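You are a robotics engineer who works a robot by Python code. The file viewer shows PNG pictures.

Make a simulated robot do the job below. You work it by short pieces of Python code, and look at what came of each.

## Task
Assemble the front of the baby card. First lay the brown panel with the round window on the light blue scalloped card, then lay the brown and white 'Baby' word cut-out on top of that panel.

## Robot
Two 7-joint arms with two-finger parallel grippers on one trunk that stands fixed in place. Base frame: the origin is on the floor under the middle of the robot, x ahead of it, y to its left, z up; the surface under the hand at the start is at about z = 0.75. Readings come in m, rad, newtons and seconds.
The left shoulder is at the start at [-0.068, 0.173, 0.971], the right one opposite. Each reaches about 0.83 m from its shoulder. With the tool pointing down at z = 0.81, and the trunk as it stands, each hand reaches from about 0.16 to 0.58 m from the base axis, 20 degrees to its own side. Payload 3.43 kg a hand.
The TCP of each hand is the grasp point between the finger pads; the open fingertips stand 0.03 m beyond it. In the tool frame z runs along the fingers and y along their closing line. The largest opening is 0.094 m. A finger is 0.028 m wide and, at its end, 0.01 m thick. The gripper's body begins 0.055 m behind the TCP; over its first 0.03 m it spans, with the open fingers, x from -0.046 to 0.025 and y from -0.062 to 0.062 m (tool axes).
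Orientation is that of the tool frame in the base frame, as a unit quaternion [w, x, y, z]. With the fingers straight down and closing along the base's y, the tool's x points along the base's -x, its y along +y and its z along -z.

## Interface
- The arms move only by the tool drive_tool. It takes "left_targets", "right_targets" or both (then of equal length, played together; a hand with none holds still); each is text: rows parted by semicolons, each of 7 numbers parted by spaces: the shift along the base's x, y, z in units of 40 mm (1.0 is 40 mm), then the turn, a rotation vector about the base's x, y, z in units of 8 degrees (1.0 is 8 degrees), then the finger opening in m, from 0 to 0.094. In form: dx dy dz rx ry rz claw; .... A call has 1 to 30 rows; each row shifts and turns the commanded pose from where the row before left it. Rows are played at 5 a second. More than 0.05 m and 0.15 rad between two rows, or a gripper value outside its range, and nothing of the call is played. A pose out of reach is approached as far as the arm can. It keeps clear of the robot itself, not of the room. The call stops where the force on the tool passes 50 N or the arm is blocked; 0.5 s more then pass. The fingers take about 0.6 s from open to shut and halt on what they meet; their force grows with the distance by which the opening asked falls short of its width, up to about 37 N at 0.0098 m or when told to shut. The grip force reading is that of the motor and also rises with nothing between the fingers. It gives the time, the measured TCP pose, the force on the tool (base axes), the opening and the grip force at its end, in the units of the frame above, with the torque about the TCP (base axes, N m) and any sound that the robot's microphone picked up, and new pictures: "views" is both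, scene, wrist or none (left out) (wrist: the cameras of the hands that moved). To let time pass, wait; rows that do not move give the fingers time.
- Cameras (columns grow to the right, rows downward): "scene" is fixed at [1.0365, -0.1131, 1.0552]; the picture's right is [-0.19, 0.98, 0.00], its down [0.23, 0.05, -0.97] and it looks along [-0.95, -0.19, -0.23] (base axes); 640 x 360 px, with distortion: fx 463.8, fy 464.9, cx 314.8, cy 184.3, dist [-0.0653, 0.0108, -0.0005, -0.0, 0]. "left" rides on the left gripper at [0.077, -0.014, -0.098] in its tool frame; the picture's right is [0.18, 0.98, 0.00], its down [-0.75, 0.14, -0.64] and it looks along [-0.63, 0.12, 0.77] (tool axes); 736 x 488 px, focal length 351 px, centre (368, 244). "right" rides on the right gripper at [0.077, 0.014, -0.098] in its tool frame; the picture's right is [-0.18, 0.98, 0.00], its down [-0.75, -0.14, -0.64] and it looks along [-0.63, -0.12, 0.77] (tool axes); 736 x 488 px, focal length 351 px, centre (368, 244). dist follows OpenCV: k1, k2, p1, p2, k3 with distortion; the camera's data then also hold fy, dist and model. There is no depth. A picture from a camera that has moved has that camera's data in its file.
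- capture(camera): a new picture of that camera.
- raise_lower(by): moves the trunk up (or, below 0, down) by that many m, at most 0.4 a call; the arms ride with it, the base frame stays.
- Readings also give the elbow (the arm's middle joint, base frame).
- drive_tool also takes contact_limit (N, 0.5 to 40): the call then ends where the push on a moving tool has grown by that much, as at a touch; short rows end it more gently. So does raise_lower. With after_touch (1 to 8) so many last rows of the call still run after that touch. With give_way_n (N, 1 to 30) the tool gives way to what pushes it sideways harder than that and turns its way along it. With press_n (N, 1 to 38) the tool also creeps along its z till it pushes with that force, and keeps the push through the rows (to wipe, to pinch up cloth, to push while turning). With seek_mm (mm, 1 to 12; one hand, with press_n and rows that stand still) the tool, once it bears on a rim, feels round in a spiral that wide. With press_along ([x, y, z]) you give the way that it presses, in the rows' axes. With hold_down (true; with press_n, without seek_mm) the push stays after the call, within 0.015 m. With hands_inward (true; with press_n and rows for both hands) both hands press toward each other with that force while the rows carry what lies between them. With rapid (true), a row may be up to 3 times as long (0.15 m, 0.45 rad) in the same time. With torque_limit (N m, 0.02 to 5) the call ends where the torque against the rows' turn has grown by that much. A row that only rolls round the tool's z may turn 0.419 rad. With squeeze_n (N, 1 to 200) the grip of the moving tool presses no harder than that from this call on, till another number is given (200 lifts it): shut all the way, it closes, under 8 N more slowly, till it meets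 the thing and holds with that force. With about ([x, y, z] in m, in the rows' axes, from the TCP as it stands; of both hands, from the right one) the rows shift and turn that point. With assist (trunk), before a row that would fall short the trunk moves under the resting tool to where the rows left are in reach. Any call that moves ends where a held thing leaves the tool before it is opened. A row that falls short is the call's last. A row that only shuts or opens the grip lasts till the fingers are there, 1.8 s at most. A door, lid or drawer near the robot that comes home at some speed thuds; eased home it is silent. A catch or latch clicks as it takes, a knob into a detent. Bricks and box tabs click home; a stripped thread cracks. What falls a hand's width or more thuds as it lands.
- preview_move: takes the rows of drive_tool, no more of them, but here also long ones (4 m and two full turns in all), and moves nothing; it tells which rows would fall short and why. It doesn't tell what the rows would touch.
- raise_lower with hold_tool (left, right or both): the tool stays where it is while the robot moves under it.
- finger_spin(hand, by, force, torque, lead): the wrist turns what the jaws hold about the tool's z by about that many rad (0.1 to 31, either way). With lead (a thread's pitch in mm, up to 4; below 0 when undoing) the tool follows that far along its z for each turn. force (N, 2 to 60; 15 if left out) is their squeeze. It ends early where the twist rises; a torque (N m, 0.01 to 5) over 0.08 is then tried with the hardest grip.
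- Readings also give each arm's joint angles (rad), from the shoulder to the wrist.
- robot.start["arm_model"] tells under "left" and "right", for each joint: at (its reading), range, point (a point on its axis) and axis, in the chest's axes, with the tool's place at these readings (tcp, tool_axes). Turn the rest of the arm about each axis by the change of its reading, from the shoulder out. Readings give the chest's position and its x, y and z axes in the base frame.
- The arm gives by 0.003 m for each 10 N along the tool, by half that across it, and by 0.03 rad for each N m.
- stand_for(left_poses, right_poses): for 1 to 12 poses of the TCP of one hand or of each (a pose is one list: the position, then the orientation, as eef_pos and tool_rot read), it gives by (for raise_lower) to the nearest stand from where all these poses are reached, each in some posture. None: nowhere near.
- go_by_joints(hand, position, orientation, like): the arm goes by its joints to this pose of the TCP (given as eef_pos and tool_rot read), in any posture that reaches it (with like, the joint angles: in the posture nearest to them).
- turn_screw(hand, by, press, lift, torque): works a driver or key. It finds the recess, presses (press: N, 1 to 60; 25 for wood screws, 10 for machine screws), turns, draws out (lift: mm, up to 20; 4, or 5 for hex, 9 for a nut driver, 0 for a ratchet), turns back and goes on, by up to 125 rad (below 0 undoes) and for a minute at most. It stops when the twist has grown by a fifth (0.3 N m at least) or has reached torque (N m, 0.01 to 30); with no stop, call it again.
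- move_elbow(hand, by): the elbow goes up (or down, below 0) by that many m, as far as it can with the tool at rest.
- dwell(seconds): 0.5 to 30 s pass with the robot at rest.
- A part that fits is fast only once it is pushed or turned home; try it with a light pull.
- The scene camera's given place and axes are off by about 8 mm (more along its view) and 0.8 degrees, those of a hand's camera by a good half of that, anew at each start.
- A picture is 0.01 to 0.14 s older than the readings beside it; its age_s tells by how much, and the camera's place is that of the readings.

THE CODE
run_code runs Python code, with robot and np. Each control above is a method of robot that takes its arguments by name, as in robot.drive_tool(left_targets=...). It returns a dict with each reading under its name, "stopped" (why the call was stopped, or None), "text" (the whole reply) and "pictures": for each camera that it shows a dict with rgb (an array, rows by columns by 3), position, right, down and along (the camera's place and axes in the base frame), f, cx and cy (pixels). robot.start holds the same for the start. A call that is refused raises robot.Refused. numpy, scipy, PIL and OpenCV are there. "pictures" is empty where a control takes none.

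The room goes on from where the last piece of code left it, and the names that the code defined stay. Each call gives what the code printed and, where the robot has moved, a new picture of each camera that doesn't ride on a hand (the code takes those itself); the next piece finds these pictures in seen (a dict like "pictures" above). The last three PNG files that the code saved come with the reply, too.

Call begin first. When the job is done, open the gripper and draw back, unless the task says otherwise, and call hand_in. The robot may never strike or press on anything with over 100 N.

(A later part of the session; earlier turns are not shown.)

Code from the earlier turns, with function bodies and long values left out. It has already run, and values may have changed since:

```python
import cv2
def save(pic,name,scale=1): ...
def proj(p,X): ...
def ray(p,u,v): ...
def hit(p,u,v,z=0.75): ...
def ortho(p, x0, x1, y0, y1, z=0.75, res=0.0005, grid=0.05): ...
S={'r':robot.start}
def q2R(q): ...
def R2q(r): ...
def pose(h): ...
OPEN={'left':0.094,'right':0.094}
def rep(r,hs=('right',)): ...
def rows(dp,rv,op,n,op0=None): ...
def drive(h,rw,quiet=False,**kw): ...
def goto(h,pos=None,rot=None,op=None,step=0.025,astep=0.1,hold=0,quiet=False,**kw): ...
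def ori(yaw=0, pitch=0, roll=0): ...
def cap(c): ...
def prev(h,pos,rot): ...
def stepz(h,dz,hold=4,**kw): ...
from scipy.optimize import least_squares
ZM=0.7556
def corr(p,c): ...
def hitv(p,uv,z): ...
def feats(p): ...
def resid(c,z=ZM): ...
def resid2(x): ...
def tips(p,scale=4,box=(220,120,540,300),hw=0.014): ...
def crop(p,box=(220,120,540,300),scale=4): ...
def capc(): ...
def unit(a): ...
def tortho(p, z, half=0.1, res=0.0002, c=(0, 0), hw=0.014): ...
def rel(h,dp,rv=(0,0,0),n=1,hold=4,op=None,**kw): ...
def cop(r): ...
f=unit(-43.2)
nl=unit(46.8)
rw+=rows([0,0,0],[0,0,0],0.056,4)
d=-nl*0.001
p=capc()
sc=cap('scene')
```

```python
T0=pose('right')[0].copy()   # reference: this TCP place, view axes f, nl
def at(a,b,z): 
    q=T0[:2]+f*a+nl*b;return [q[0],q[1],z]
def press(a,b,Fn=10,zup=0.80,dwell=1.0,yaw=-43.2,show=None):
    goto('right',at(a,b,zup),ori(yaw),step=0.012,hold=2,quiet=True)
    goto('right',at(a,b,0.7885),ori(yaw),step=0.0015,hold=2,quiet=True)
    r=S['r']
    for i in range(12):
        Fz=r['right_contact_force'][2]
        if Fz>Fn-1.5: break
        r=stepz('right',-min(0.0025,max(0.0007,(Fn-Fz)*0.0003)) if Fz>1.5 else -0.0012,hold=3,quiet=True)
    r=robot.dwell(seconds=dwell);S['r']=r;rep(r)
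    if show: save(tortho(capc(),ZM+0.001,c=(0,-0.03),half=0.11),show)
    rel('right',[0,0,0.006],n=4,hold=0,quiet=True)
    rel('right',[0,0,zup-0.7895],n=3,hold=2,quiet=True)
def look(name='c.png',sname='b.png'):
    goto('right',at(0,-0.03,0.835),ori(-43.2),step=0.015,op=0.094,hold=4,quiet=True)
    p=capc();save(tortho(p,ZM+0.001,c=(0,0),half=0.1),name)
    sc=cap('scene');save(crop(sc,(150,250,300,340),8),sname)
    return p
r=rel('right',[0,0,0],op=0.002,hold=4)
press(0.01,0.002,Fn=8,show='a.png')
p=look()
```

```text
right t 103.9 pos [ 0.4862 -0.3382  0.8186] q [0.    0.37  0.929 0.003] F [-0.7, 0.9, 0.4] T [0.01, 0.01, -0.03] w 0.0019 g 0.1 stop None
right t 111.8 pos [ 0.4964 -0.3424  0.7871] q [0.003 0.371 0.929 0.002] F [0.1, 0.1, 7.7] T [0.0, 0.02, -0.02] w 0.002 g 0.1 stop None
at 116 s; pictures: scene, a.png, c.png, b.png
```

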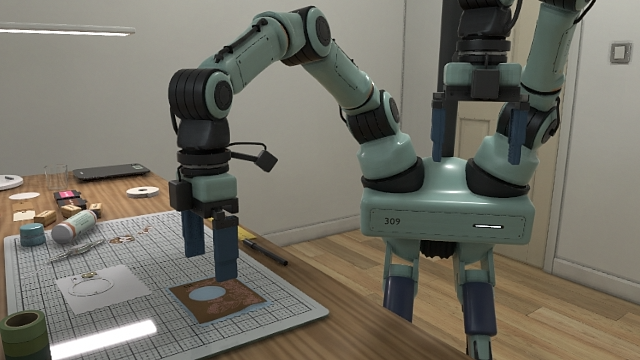

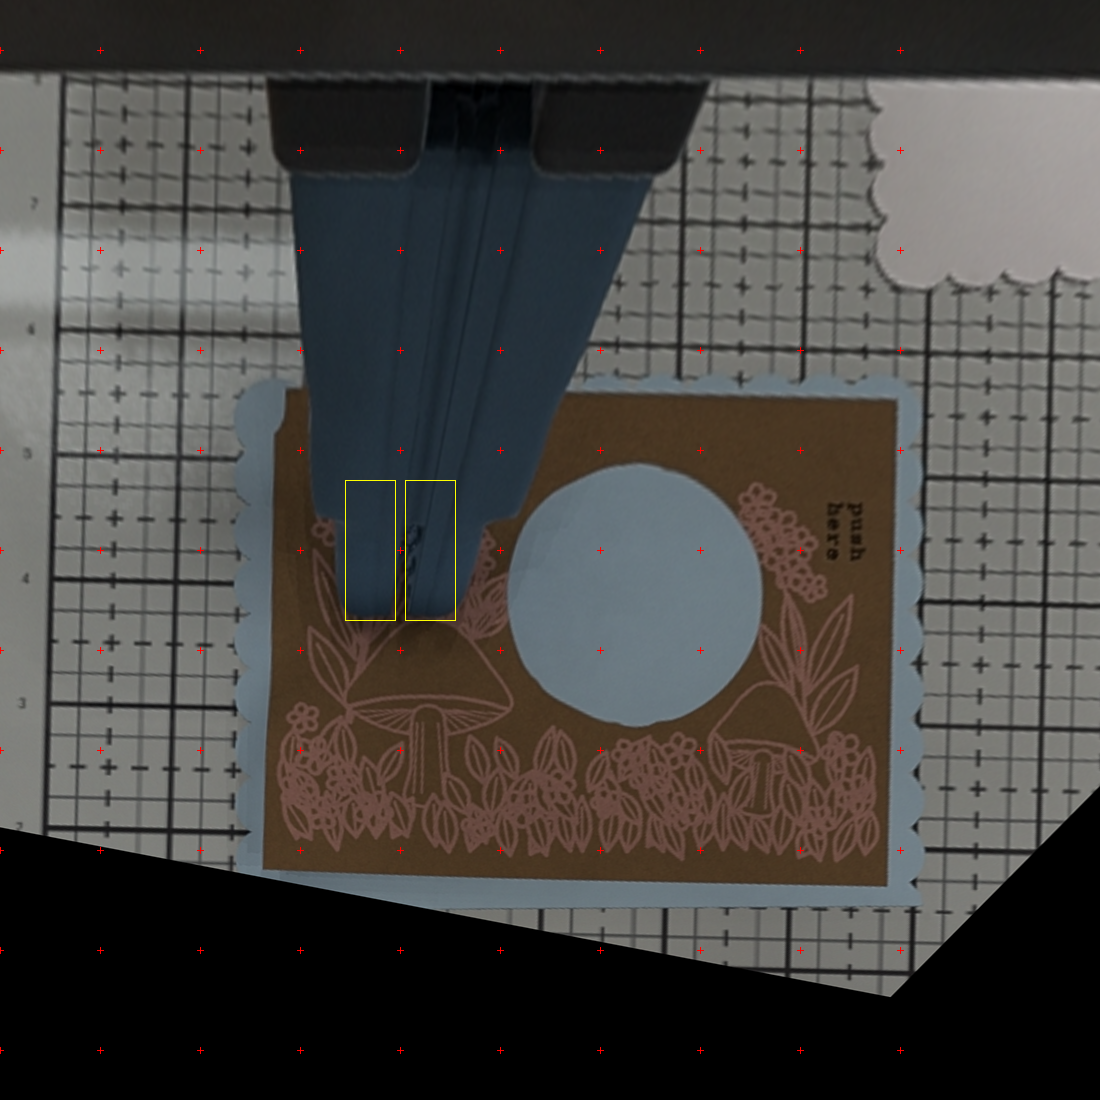

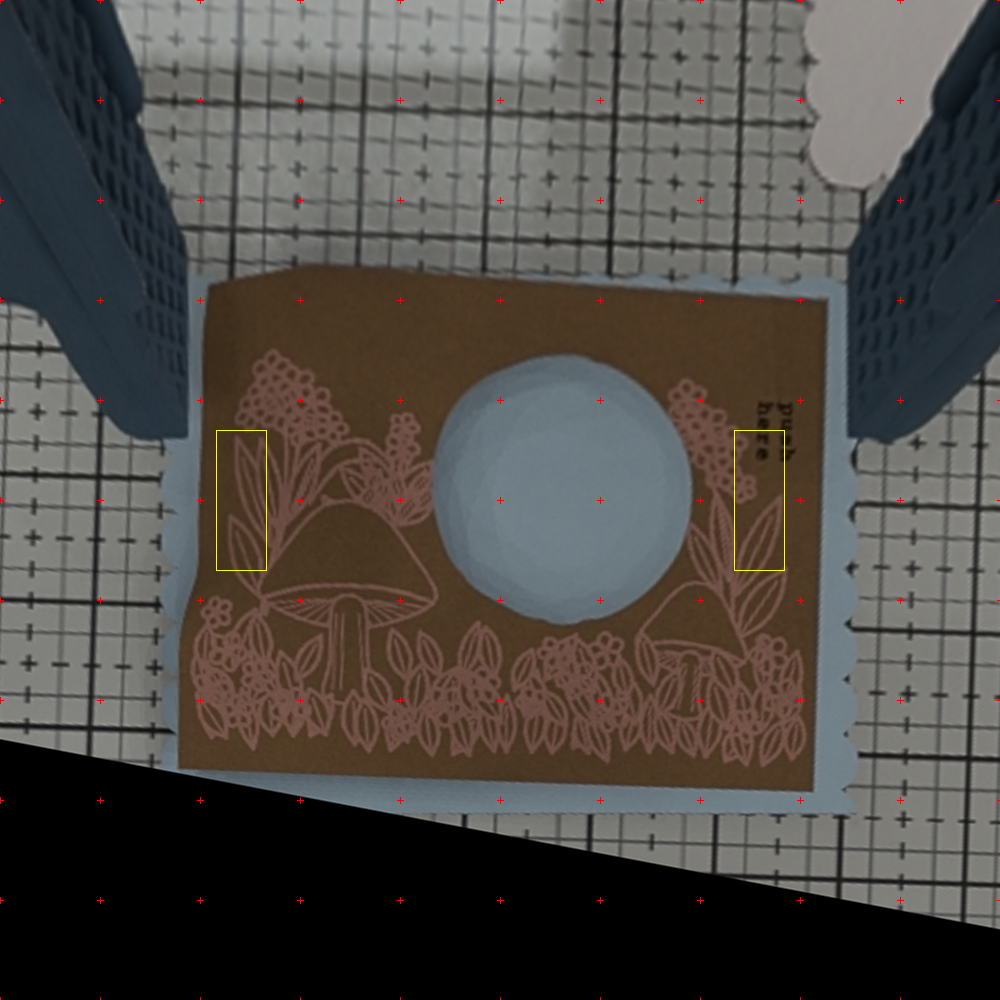

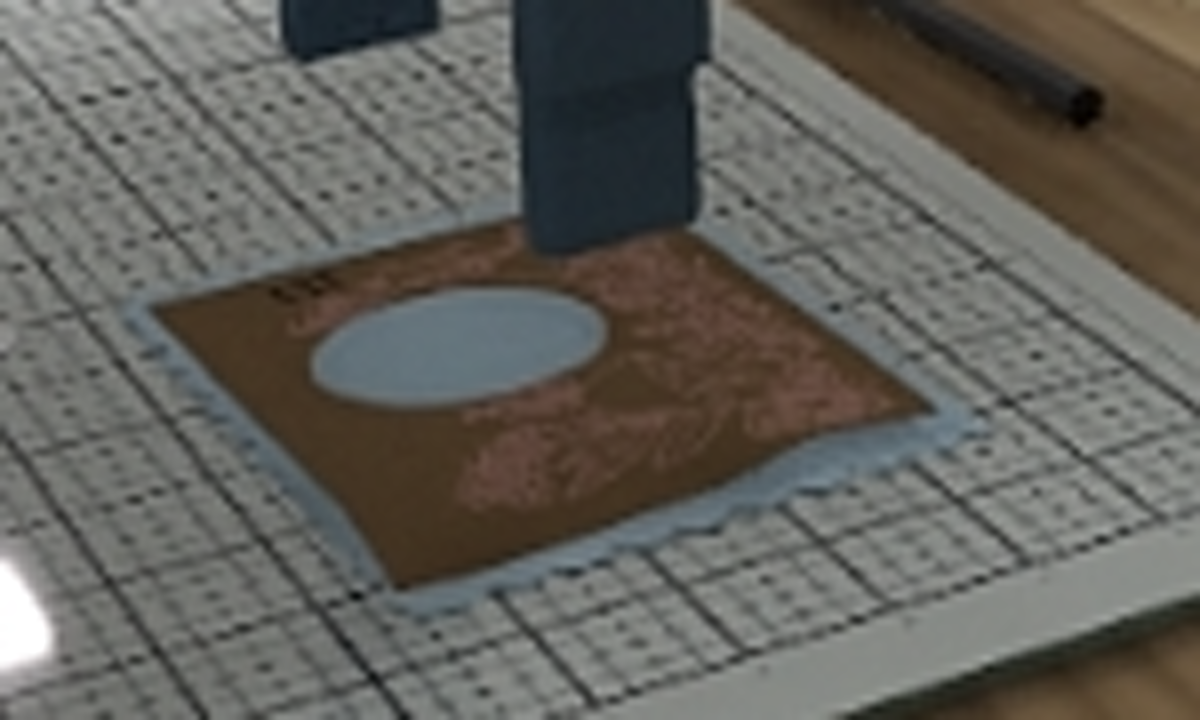

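```python
r=rel('right',[0,0,0],op=0.002,hold=4)
press(0.003,0.019,Fn=15,dwell=2)
press(0.028,0.018,Fn=15,dwell=2,show='a.png')
press(-0.02,0.019,Fn=15,dwell=2)
p=look()
```

```text
right t 121.7 pos [ 0.4645 -0.3626  0.8345] q [0.001 0.366 0.931 0.   ] F [-0.2, -0.2, 0.3] T [0.01, 0.02, 0.01] w 0.0037 g 0.2 stop None
right t 134.5 pos [ 0.504  -0.3264  0.7867] q [0.002 0.368 0.93  0.   ] F [0.1, 0.6, 13.9] T [-0.11, 0.13, -0.02] w 0.0017 g 0.6 stop None
right t 147.3 pos [ 0.5198 -0.344   0.7874] q [ 0.003  0.368  0.93  -0.002] F [-1.7, 0.8, 13.6] T [0.07, 0.19, 0.02] w 0.0017 g 0.5 stop None
right t 161.1 pos [ 0.4853 -0.3098  0.7868] q [-0.001  0.368  0.93  -0.002] F [-3.8, 0.8, 15.2] T [-0.07, 0.08, -0.03] w 0.0021 g 0.7 stop None
at 165 s; pictures: scene, a.png, c.png, b.png
```

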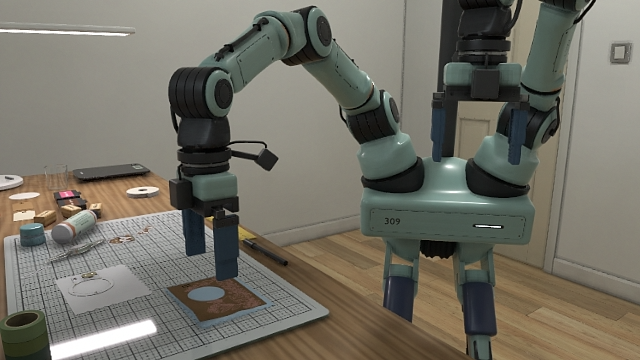

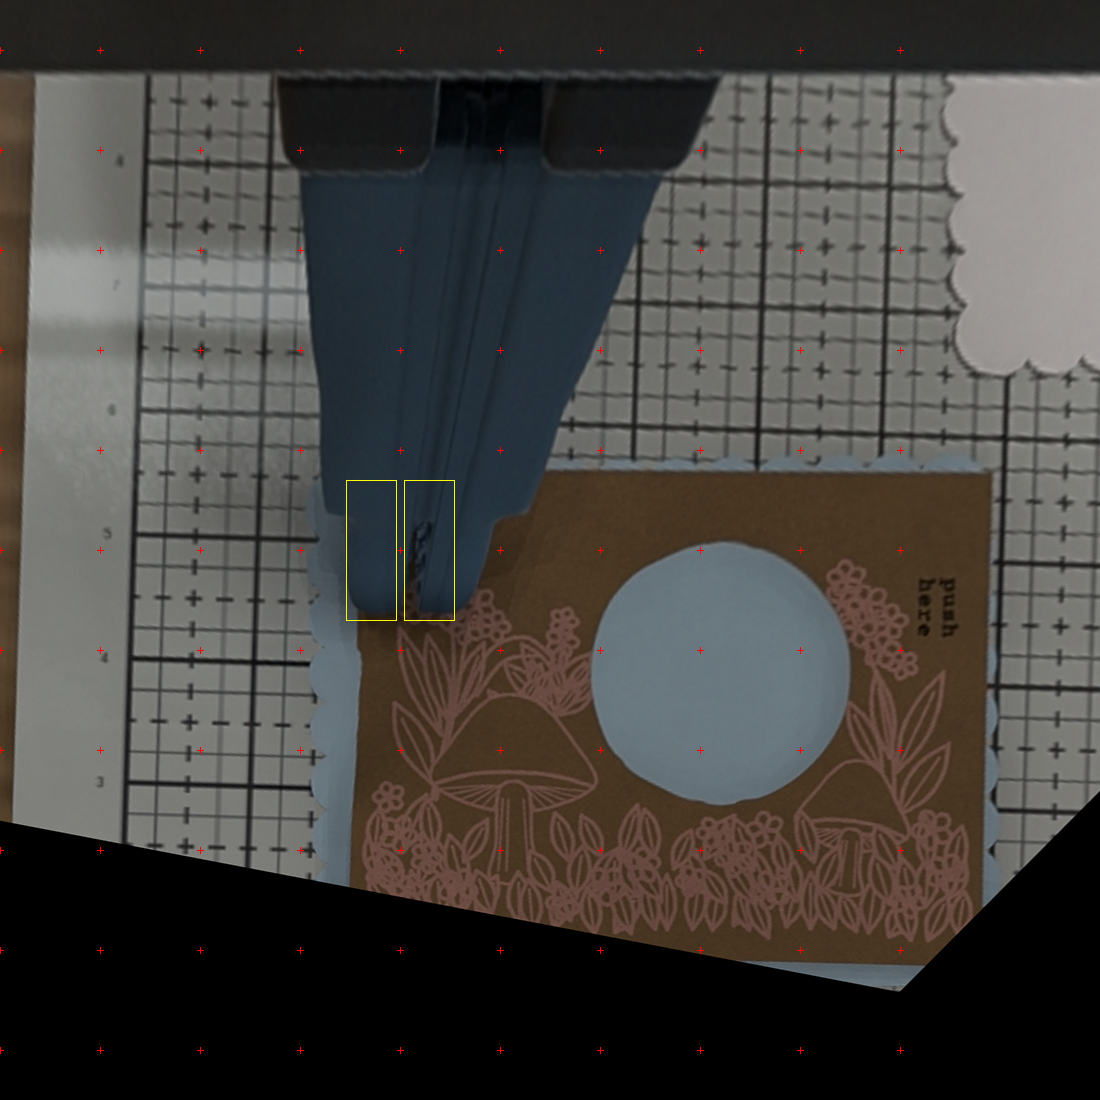

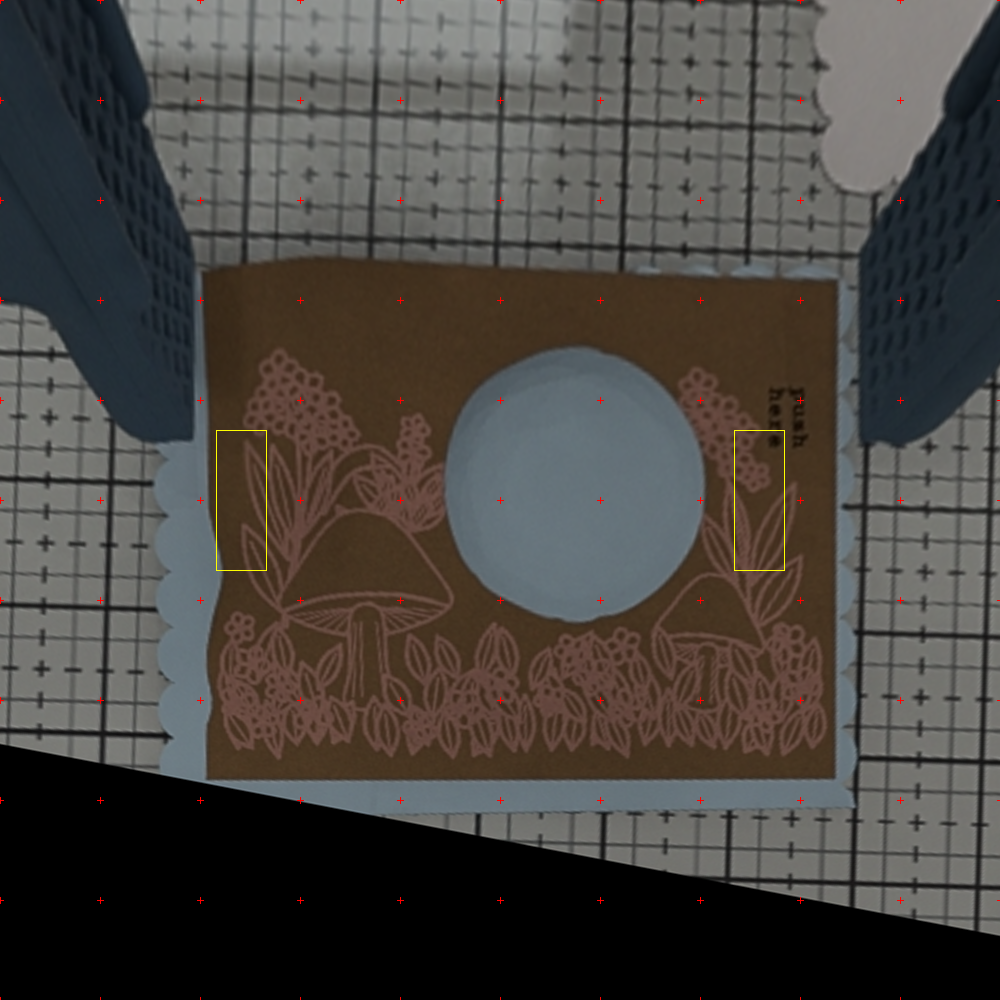

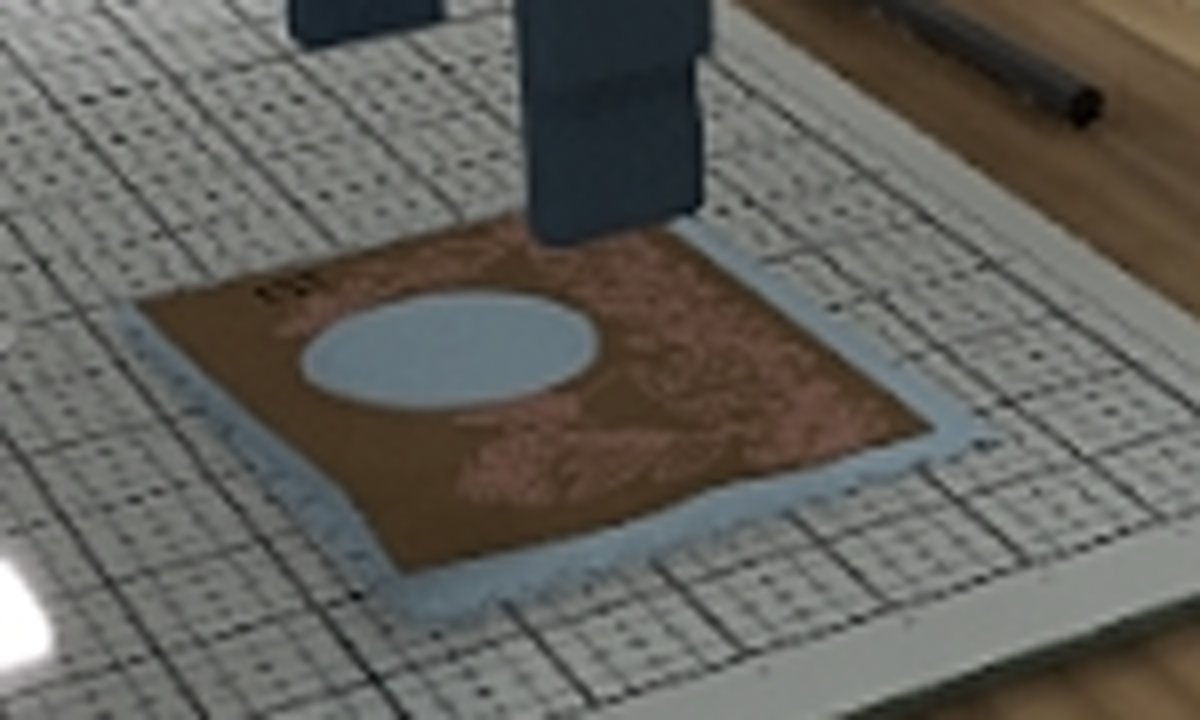

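```python
PC=np.array(at(-0.005,-0.034,0)[:2])
def sideview(yaw,pitch=-35,back=0.03,z=0.815):
    q=PC-unit(yaw)*back
    goto('right',[q[0],q[1],z],ori(yaw,pitch),step=0.015,op=0.094,hold=4)
    return capc()
p0=p
goto('right',at(0,-0.03,0.85),ori(-43.2),quiet=True)
prev('right',[PC[0],PC[1],0.825],ori(-43.2,-35))
s1=sideview(-43.2,-35,0.0,0.825);save(s1,'a.png',2)
prev('right',[PC[0],PC[1],0.825],ori(-110,-35))
prev('right',[PC[0],PC[1],0.825],ori(-133,-35))
```

```text
every row is in reach
right t 168.1 pos [ 0.4591 -0.3636  0.8252] q [ 0.277  0.351  0.887 -0.111] F [0.0, -0.4, -0.4] T [-0.01, -0.02, 0.02] w 0.0938 g 0.0 stop None
every row is in reach
every row is in reach
at 168 s; pictures: scene, a.png
```

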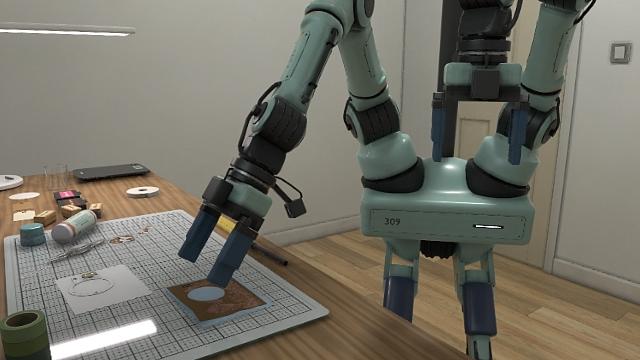

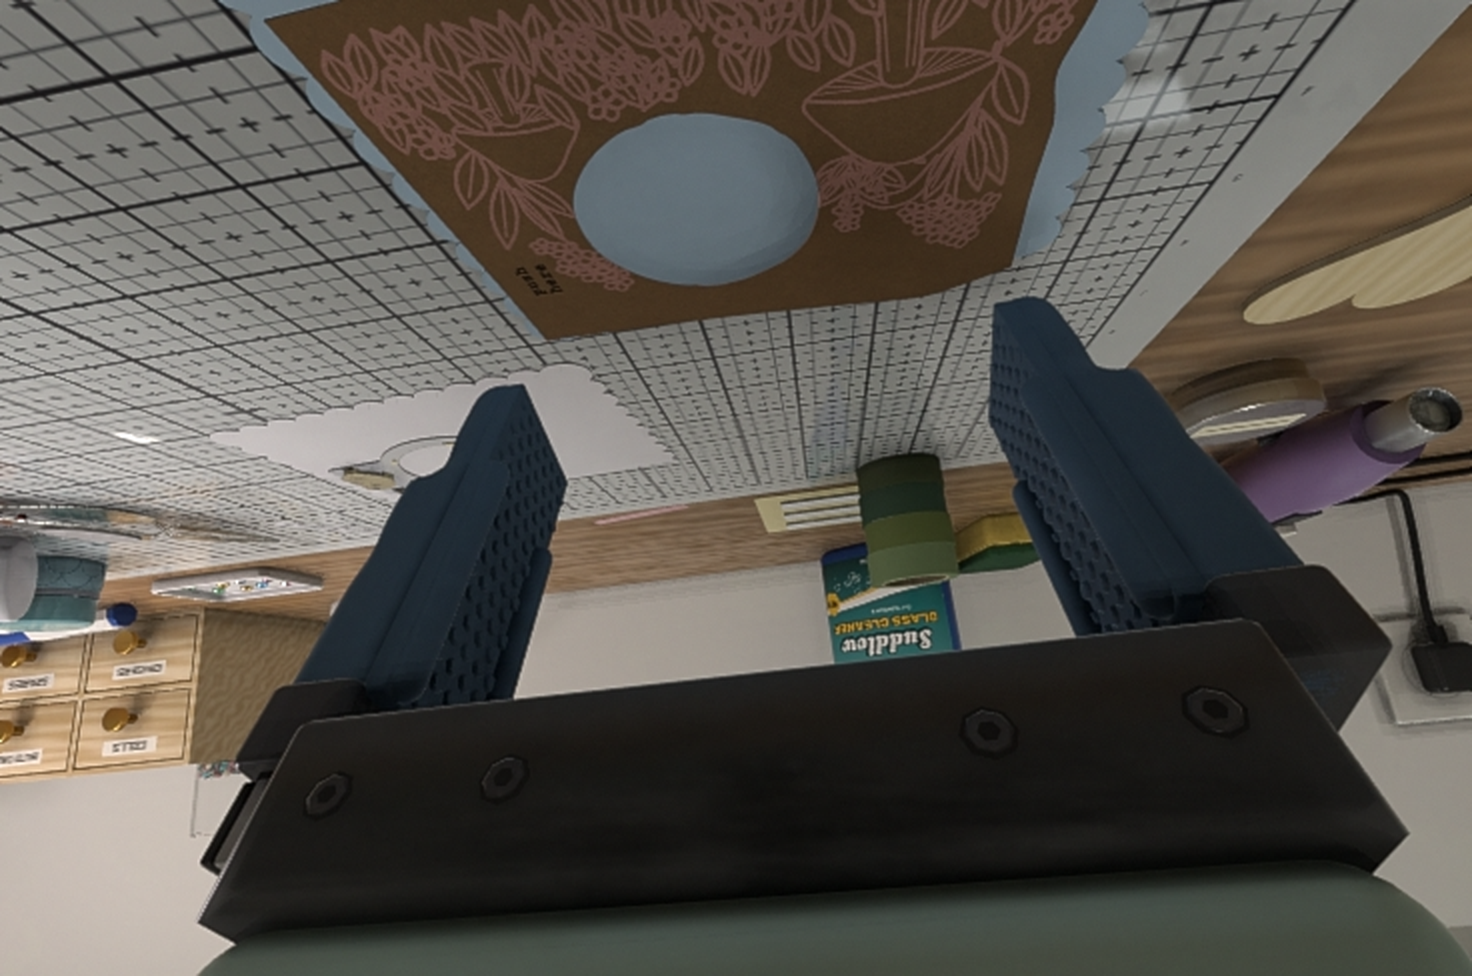

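```python
s1=sideview(-43.2,-35,0.045,0.825)
goto('right',[PC[0]-0.02,PC[1]+0.03,0.85],ori(-80,-30),quiet=True)
s2=sideview(-133.2,-35,0.05,0.825);save(np.rot90(s2['rgb'],2),'a.png',2)
def cortho(p,z=ZM+0.001,half=0.09,res=0.0002,yaw=-43.2,c=None):
    c=PC if c is None else c
    f_=np.r_[unit(yaw),0];l_=np.r_[unit(yaw+90),0]
    a=np.arange(half*0.8,-half*0.8,-res);b=np.arange(half,-half,-res);A_,B_=np.meshgrid(a,b,indexing='ij')
    X=np.array([c[0],c[1],z])+A_[...,None]*f_+B_[...,None]*l_
    uv=proj(p,X).astype(np.float32)
    return np.ascontiguousarray(cv2.remap(p['rgb'],uv[...,0],uv[...,1],cv2.INTER_CUBIC))
save(np.vstack([np.hstack([cortho(p0),cortho(s1)]),np.hstack([cortho(s2),cortho(cap('scene'))])]),'c.png')
```

```text
right t 169.8 pos [ 0.4264 -0.3275  0.8228] q [ 0.282  0.35   0.886 -0.111] F [-0.6, 0.4, 0.1] T [0.01, 0.0, 0.0] w 0.0938 g 0.0 stop None
right t 174.0 pos [ 0.4854 -0.325   0.8291] q [ 0.131  0.848  0.442 -0.263] F [0.0, -0.1, 0.4] T [-0.02, 0.01, 0.01] w 0.0938 g 0.2 stop None
at 174 s; pictures: scene, a.png, c.png
```

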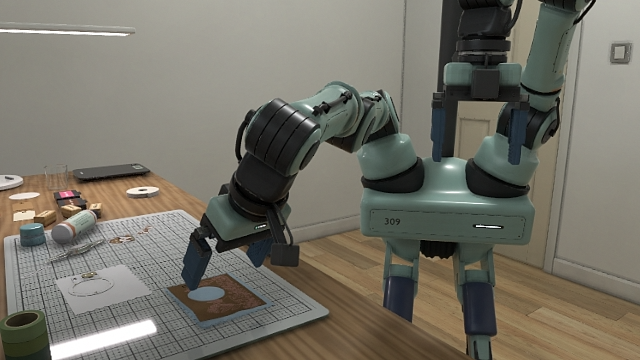

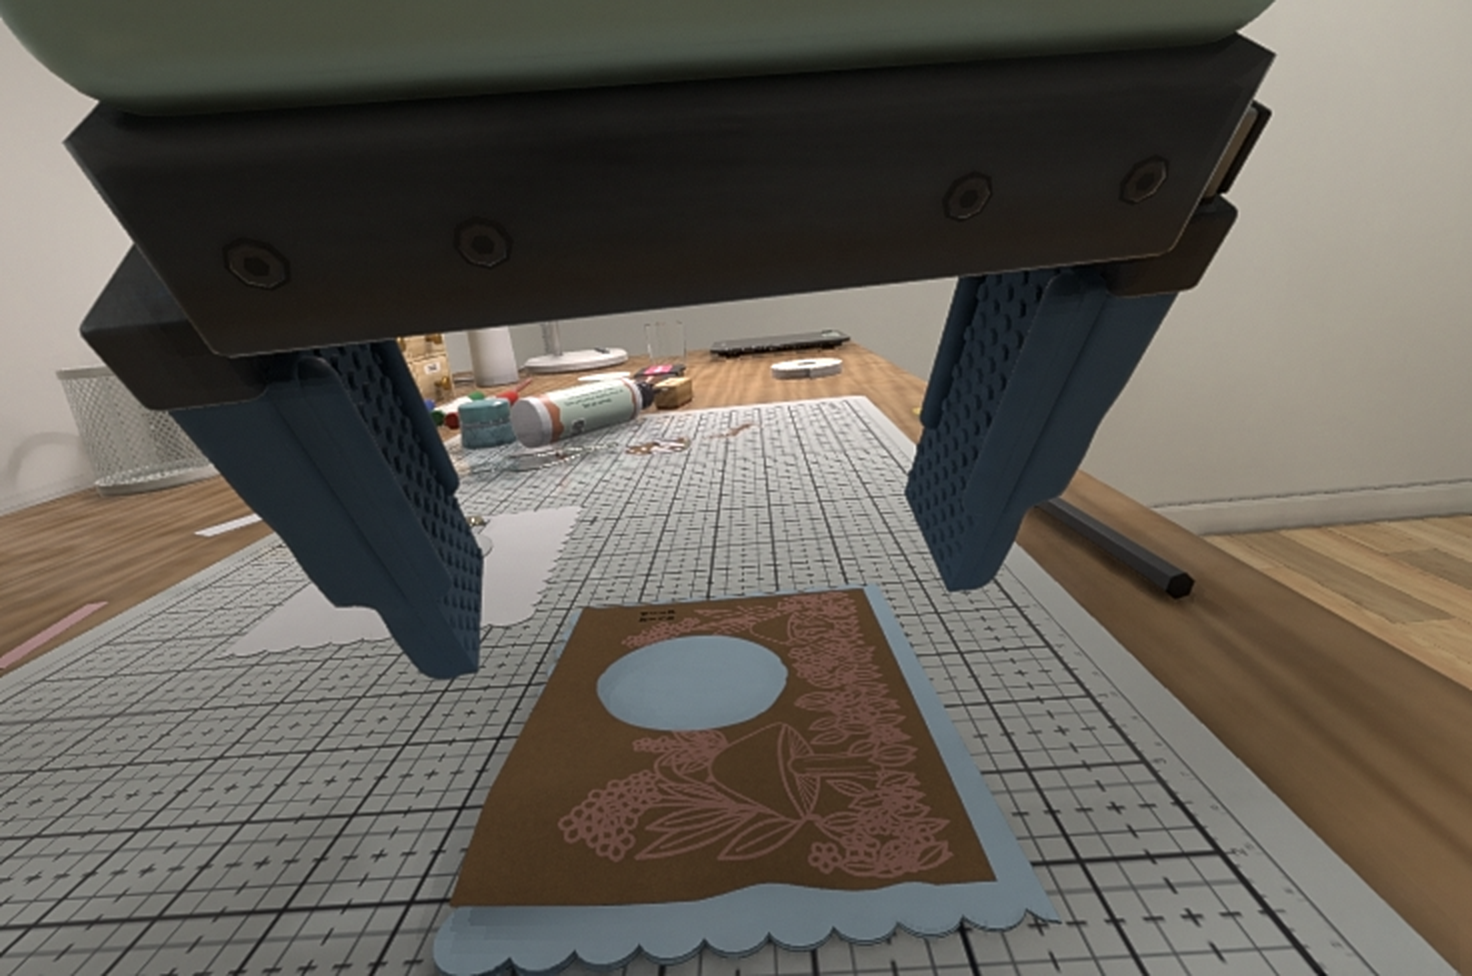

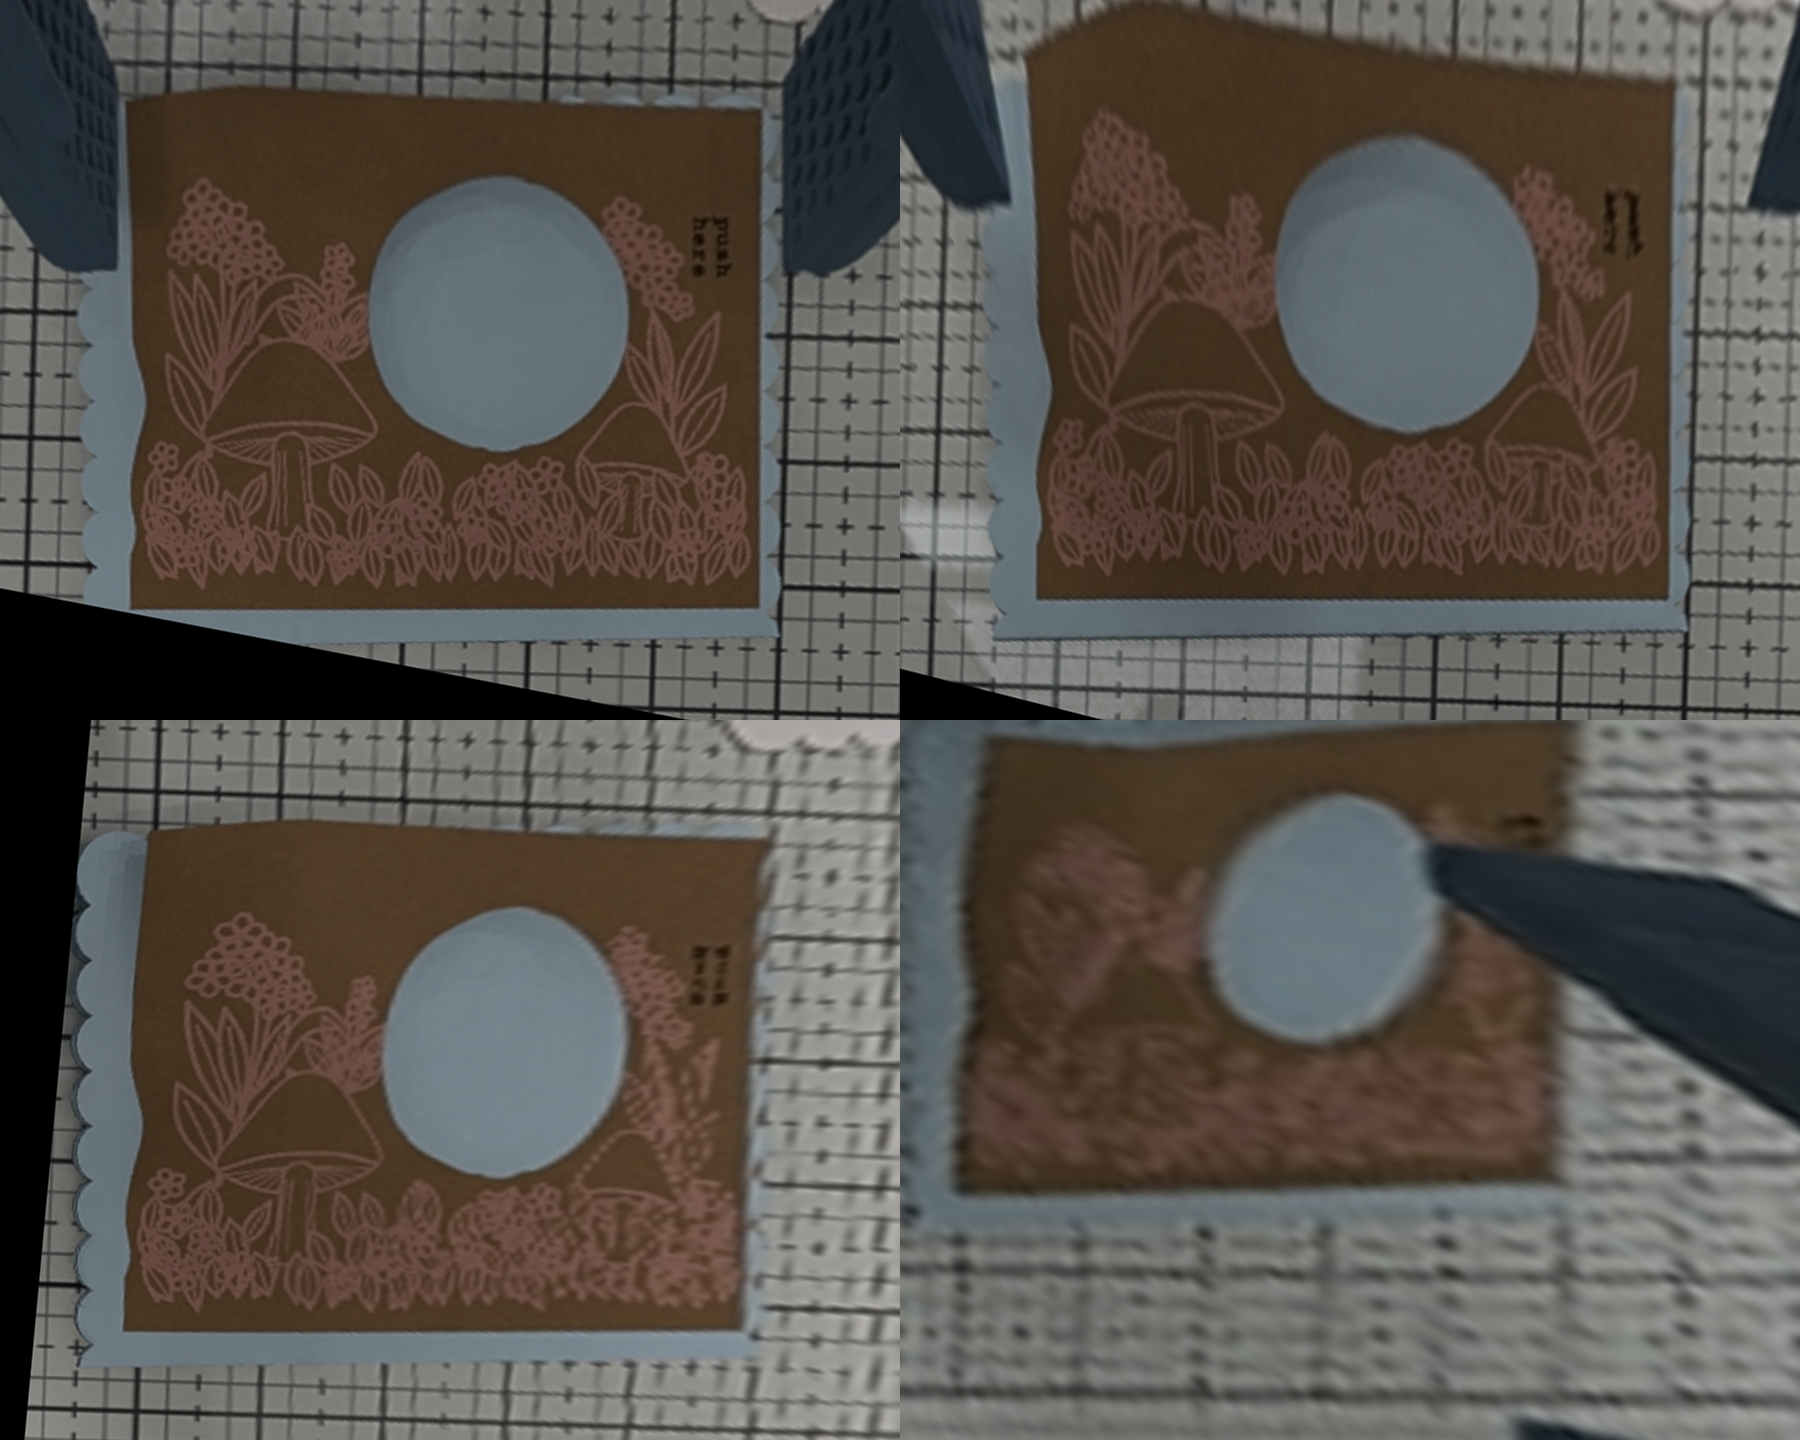

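```python
goto('right',[0.485,-0.325,0.86],ori(-100,-10),quiet=True)
goto('right',at(0,-0.034,0.85),ori(-43.2,12),hold=4,quiet=True)
top=capc()
def gray(im): return cv2.cvtColor(im,cv2.COLOR_RGB2GRAY).astype(np.float32)
def hp(g,s=8):
    m=cv2.GaussianBlur(g,(0,0),s);d=cv2.GaussianBlur(g,(0,0),1.2)-m
    return d/(np.sqrt(cv2.GaussianBlur(d*d,(0,0),s*2))+2)
def register(p,ref,half=0.14,res=0.0004):
    # refine pose of p against ref from local patch matches on the bare mat
    q=p
    for it in range(2):
        I0=cortho(ref,ZM,half,res);I1=cortho(q,ZM,half,res)
        def matmask(I):
            I=I.astype(int);m=(np.abs(I[...,0]-I[...,2])<13)&(I.sum(-1)>30)
            m=cv2.morphologyEx(m.astype(np.uint8),cv2.MORPH_CLOSE,np.ones((5,5),np.uint8))
            return m
        M=cv2.erode(matmask(I0)*matmask(I1),np.ones((41,41),np.uint8))
        g0=hp(gray(I0));g1=hp(gray(I1));X=[];U=[]
        f_=np.r_[unit(-43.2),0];l_=np.r_[unit(46.8),0]
        W=lambda r_,c_: np.array([PC[0],PC[1],ZM])+(half*0.8-r_*res)*f_+(half-c_*res)*l_
        k=24;s_=12 if it==0 else 4
        for r_ in range(40,I0.shape[0]-40,16):
            for c_ in range(40,I0.shape[1]-40,16):
                if not M[r_,c_]: continue
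                m=cv2.matchTemplate(g1[r_-k-s_:r_+k+s_+1,c_-k-s_:c_+k+s_+1],g0[r_-k:r_+k+1,c_-k:c_+k+1],cv2.TM_CCOEFF_NORMED)
                _,mx,_,(j,i)=cv2.minMaxLoc(m)
                if mx<0.65 or not(0<i<2*s_ and 0<j<2*s_): continue
                di=(m[i-1,j]-m[i+1,j])/(2*(m[i-1,j]-2*m[i,j]+m[i+1,j]));dj=(m[i,j-1]-m[i,j+1])/(2*(m[i,j-1]-2*m[i,j]+m[i,j+1]))
                X.append(W(r_,c_));U.append(proj(q,W(r_+i-s_+di,c_+j-s_+dj)))
        X=np.array(X);U=np.array(U)
        s=least_squares(lambda c:np.r_[(proj(corr(p,c),X)-U).ravel(),c/np.array([.002]*3+[.008]*3)],np.zeros(6),loss='cauchy',f_scale=0.5,x_scale=0.001)
        q=corr(p,s.x)
    print('reg n',len(X),'med',np.median(np.abs(s.fun)).round(2),np.round(s.x*1000,1))
    return q
def heights(ref,others,res=0.0003):
    zs=np.arange(-0.002,0.016,0.00025);sc=[]
    for z in zs:
        g0=hp(gray(cortho(ref,ZM+z,res=res)),5);t=0
        for o in others:
            g1=hp(gray(cortho(o,ZM+z,res=res)),5)
            b=lambda a:cv2.GaussianBlur(a,(0,0),9)
            t=t+b(g0*g1)/np.sqrt(b(g0*g0)*b(g1*g1)+1e-3)
        sc.append(t/len(others))
    sc=np.array(sc);H=zs[sc.argmax(0)];Q=sc.max(0)
    im=cv2.resize(cortho(ref,res=res),None,fx=2,fy=2)
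    for r_ in range(15,H.shape[0],24):
        for c_ in range(15,H.shape[1],28):
            if Q[r_,c_]>0.55: cv2.putText(im,'%.1f'%(H[r_,c_]*1000),(2*c_-14,2*r_+5),0,0.5,(255,255,0),1,cv2.LINE_AA)
    return im
s1r=register(s1,top);s2r=register(s2,top)
save(heights(top,[s1r,s2r]),'a.png')
save(np.vstack([np.hstack([cortho(top),cortho(s1r)])]),'c.png')
```

```text
reg n 280 med 0.06 [ 0.6 -0.8 -1.  -0.7 -0.7 -1.8]
reg n 204 med 0.05 [ 1.7  1.   0.2 -2.8  0.4 -1.1]
at 179 s; pictures: scene, a.png, c.png
```

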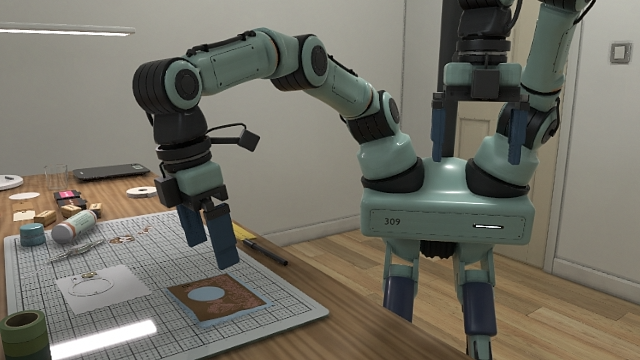

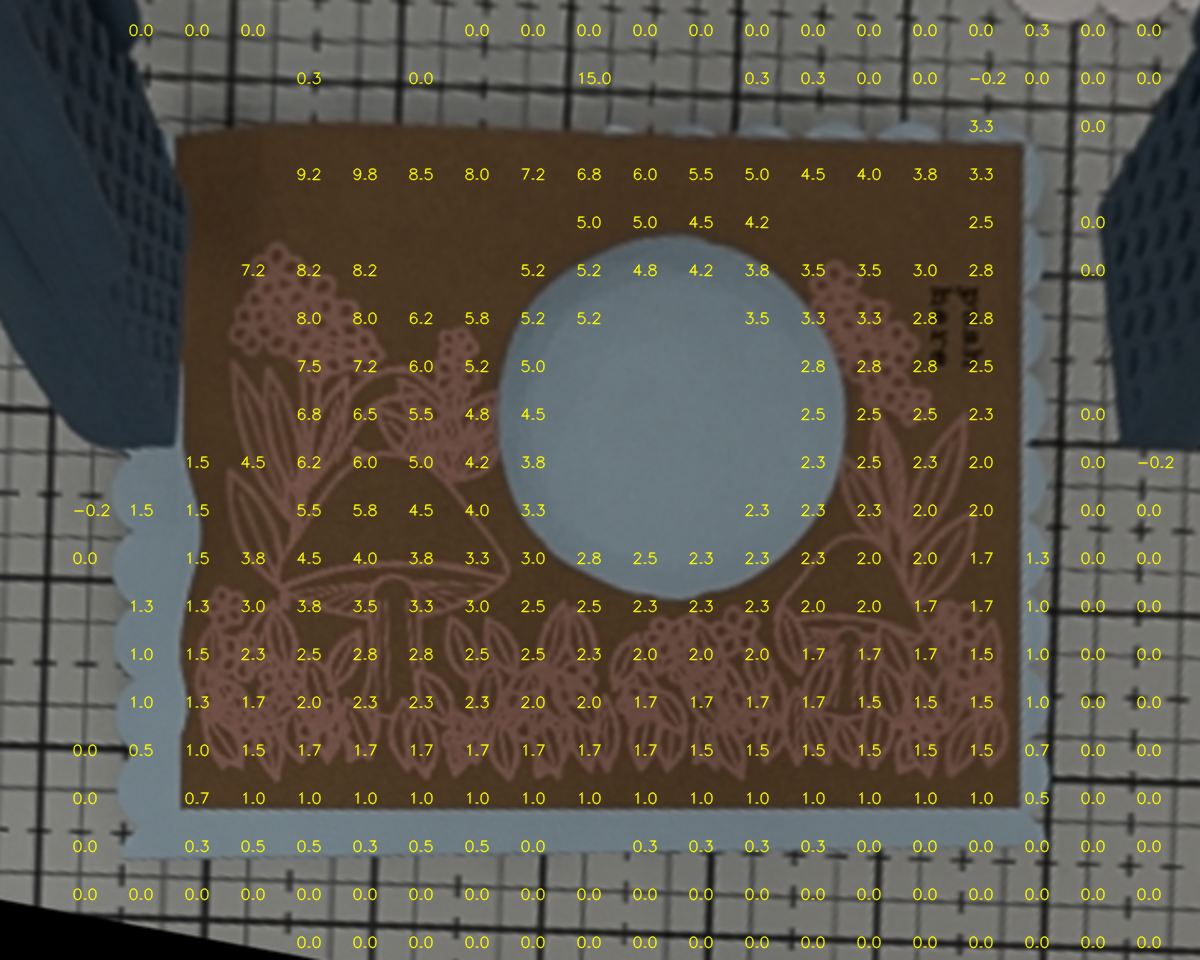

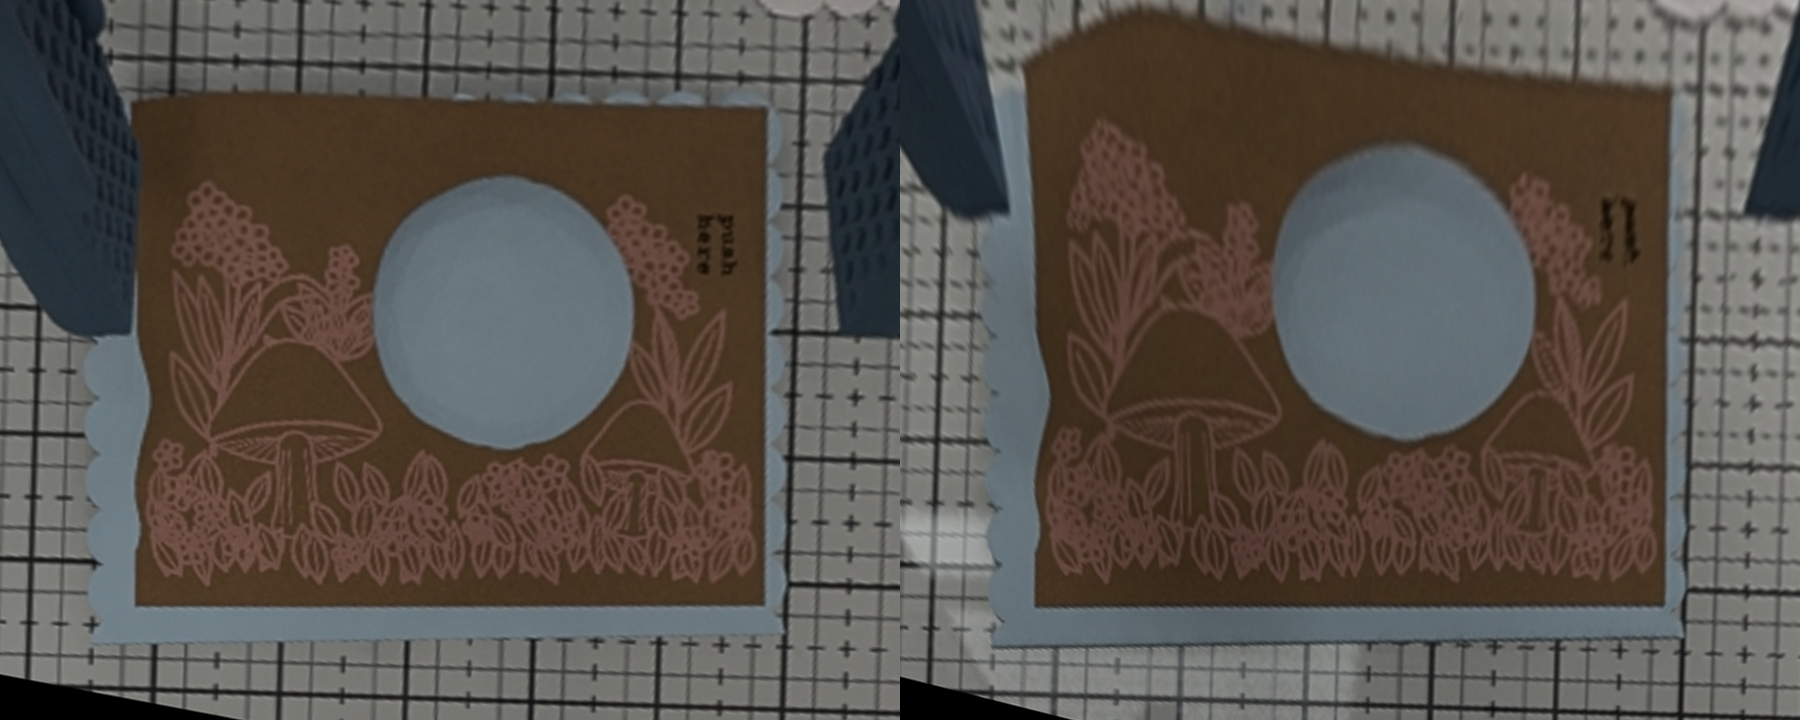

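```python
def survey(name='a.png',side=False):
    goto('right',at(-0.02,-0.034,0.84),ori(-43.2),step=0.015,op=0.094,quiet=True)
    q=PC-unit(-43.2)*0.045
    goto('right',[q[0],q[1],0.825],ori(-43.2,-35),step=0.015,hold=4,quiet=True);a=capc()
    goto('right',at(0,-0.034,0.855),ori(-43.2,12),hold=4,quiet=True);t=capc()
    t=register(t,top);a=register(a,t)
    save(heights(t,[a]),name);save(np.hstack([cortho(t),cortho(a)]),'c.png')
    return t,a
goto('right',at(0.02,0,0.83),ori(-43.2),op=0.002,hold=4,quiet=True)
press(0.034,0.0065,Fn=25,dwell=20,zup=0.805,show='b.png')
t,a=survey()
```

```text
right t 211.9 pos [ 0.5171 -0.3545  0.7869] q [0.003 0.368 0.93  0.002] F [1.1, -1.0, 21.6] T [0.11, 0.22, -0.01] w 0.0022 g 0.2 stop None
reg n 319 med 0.02 [ 0.7 -0.2 -1.  -1.4  0.1  0.6]
reg n 294 med 0.06 [ 1.8 -0.3 -1.2 -0.3 -1.9 -0.3]
at 222 s; pictures: scene, b.png, a.png, c.png
```

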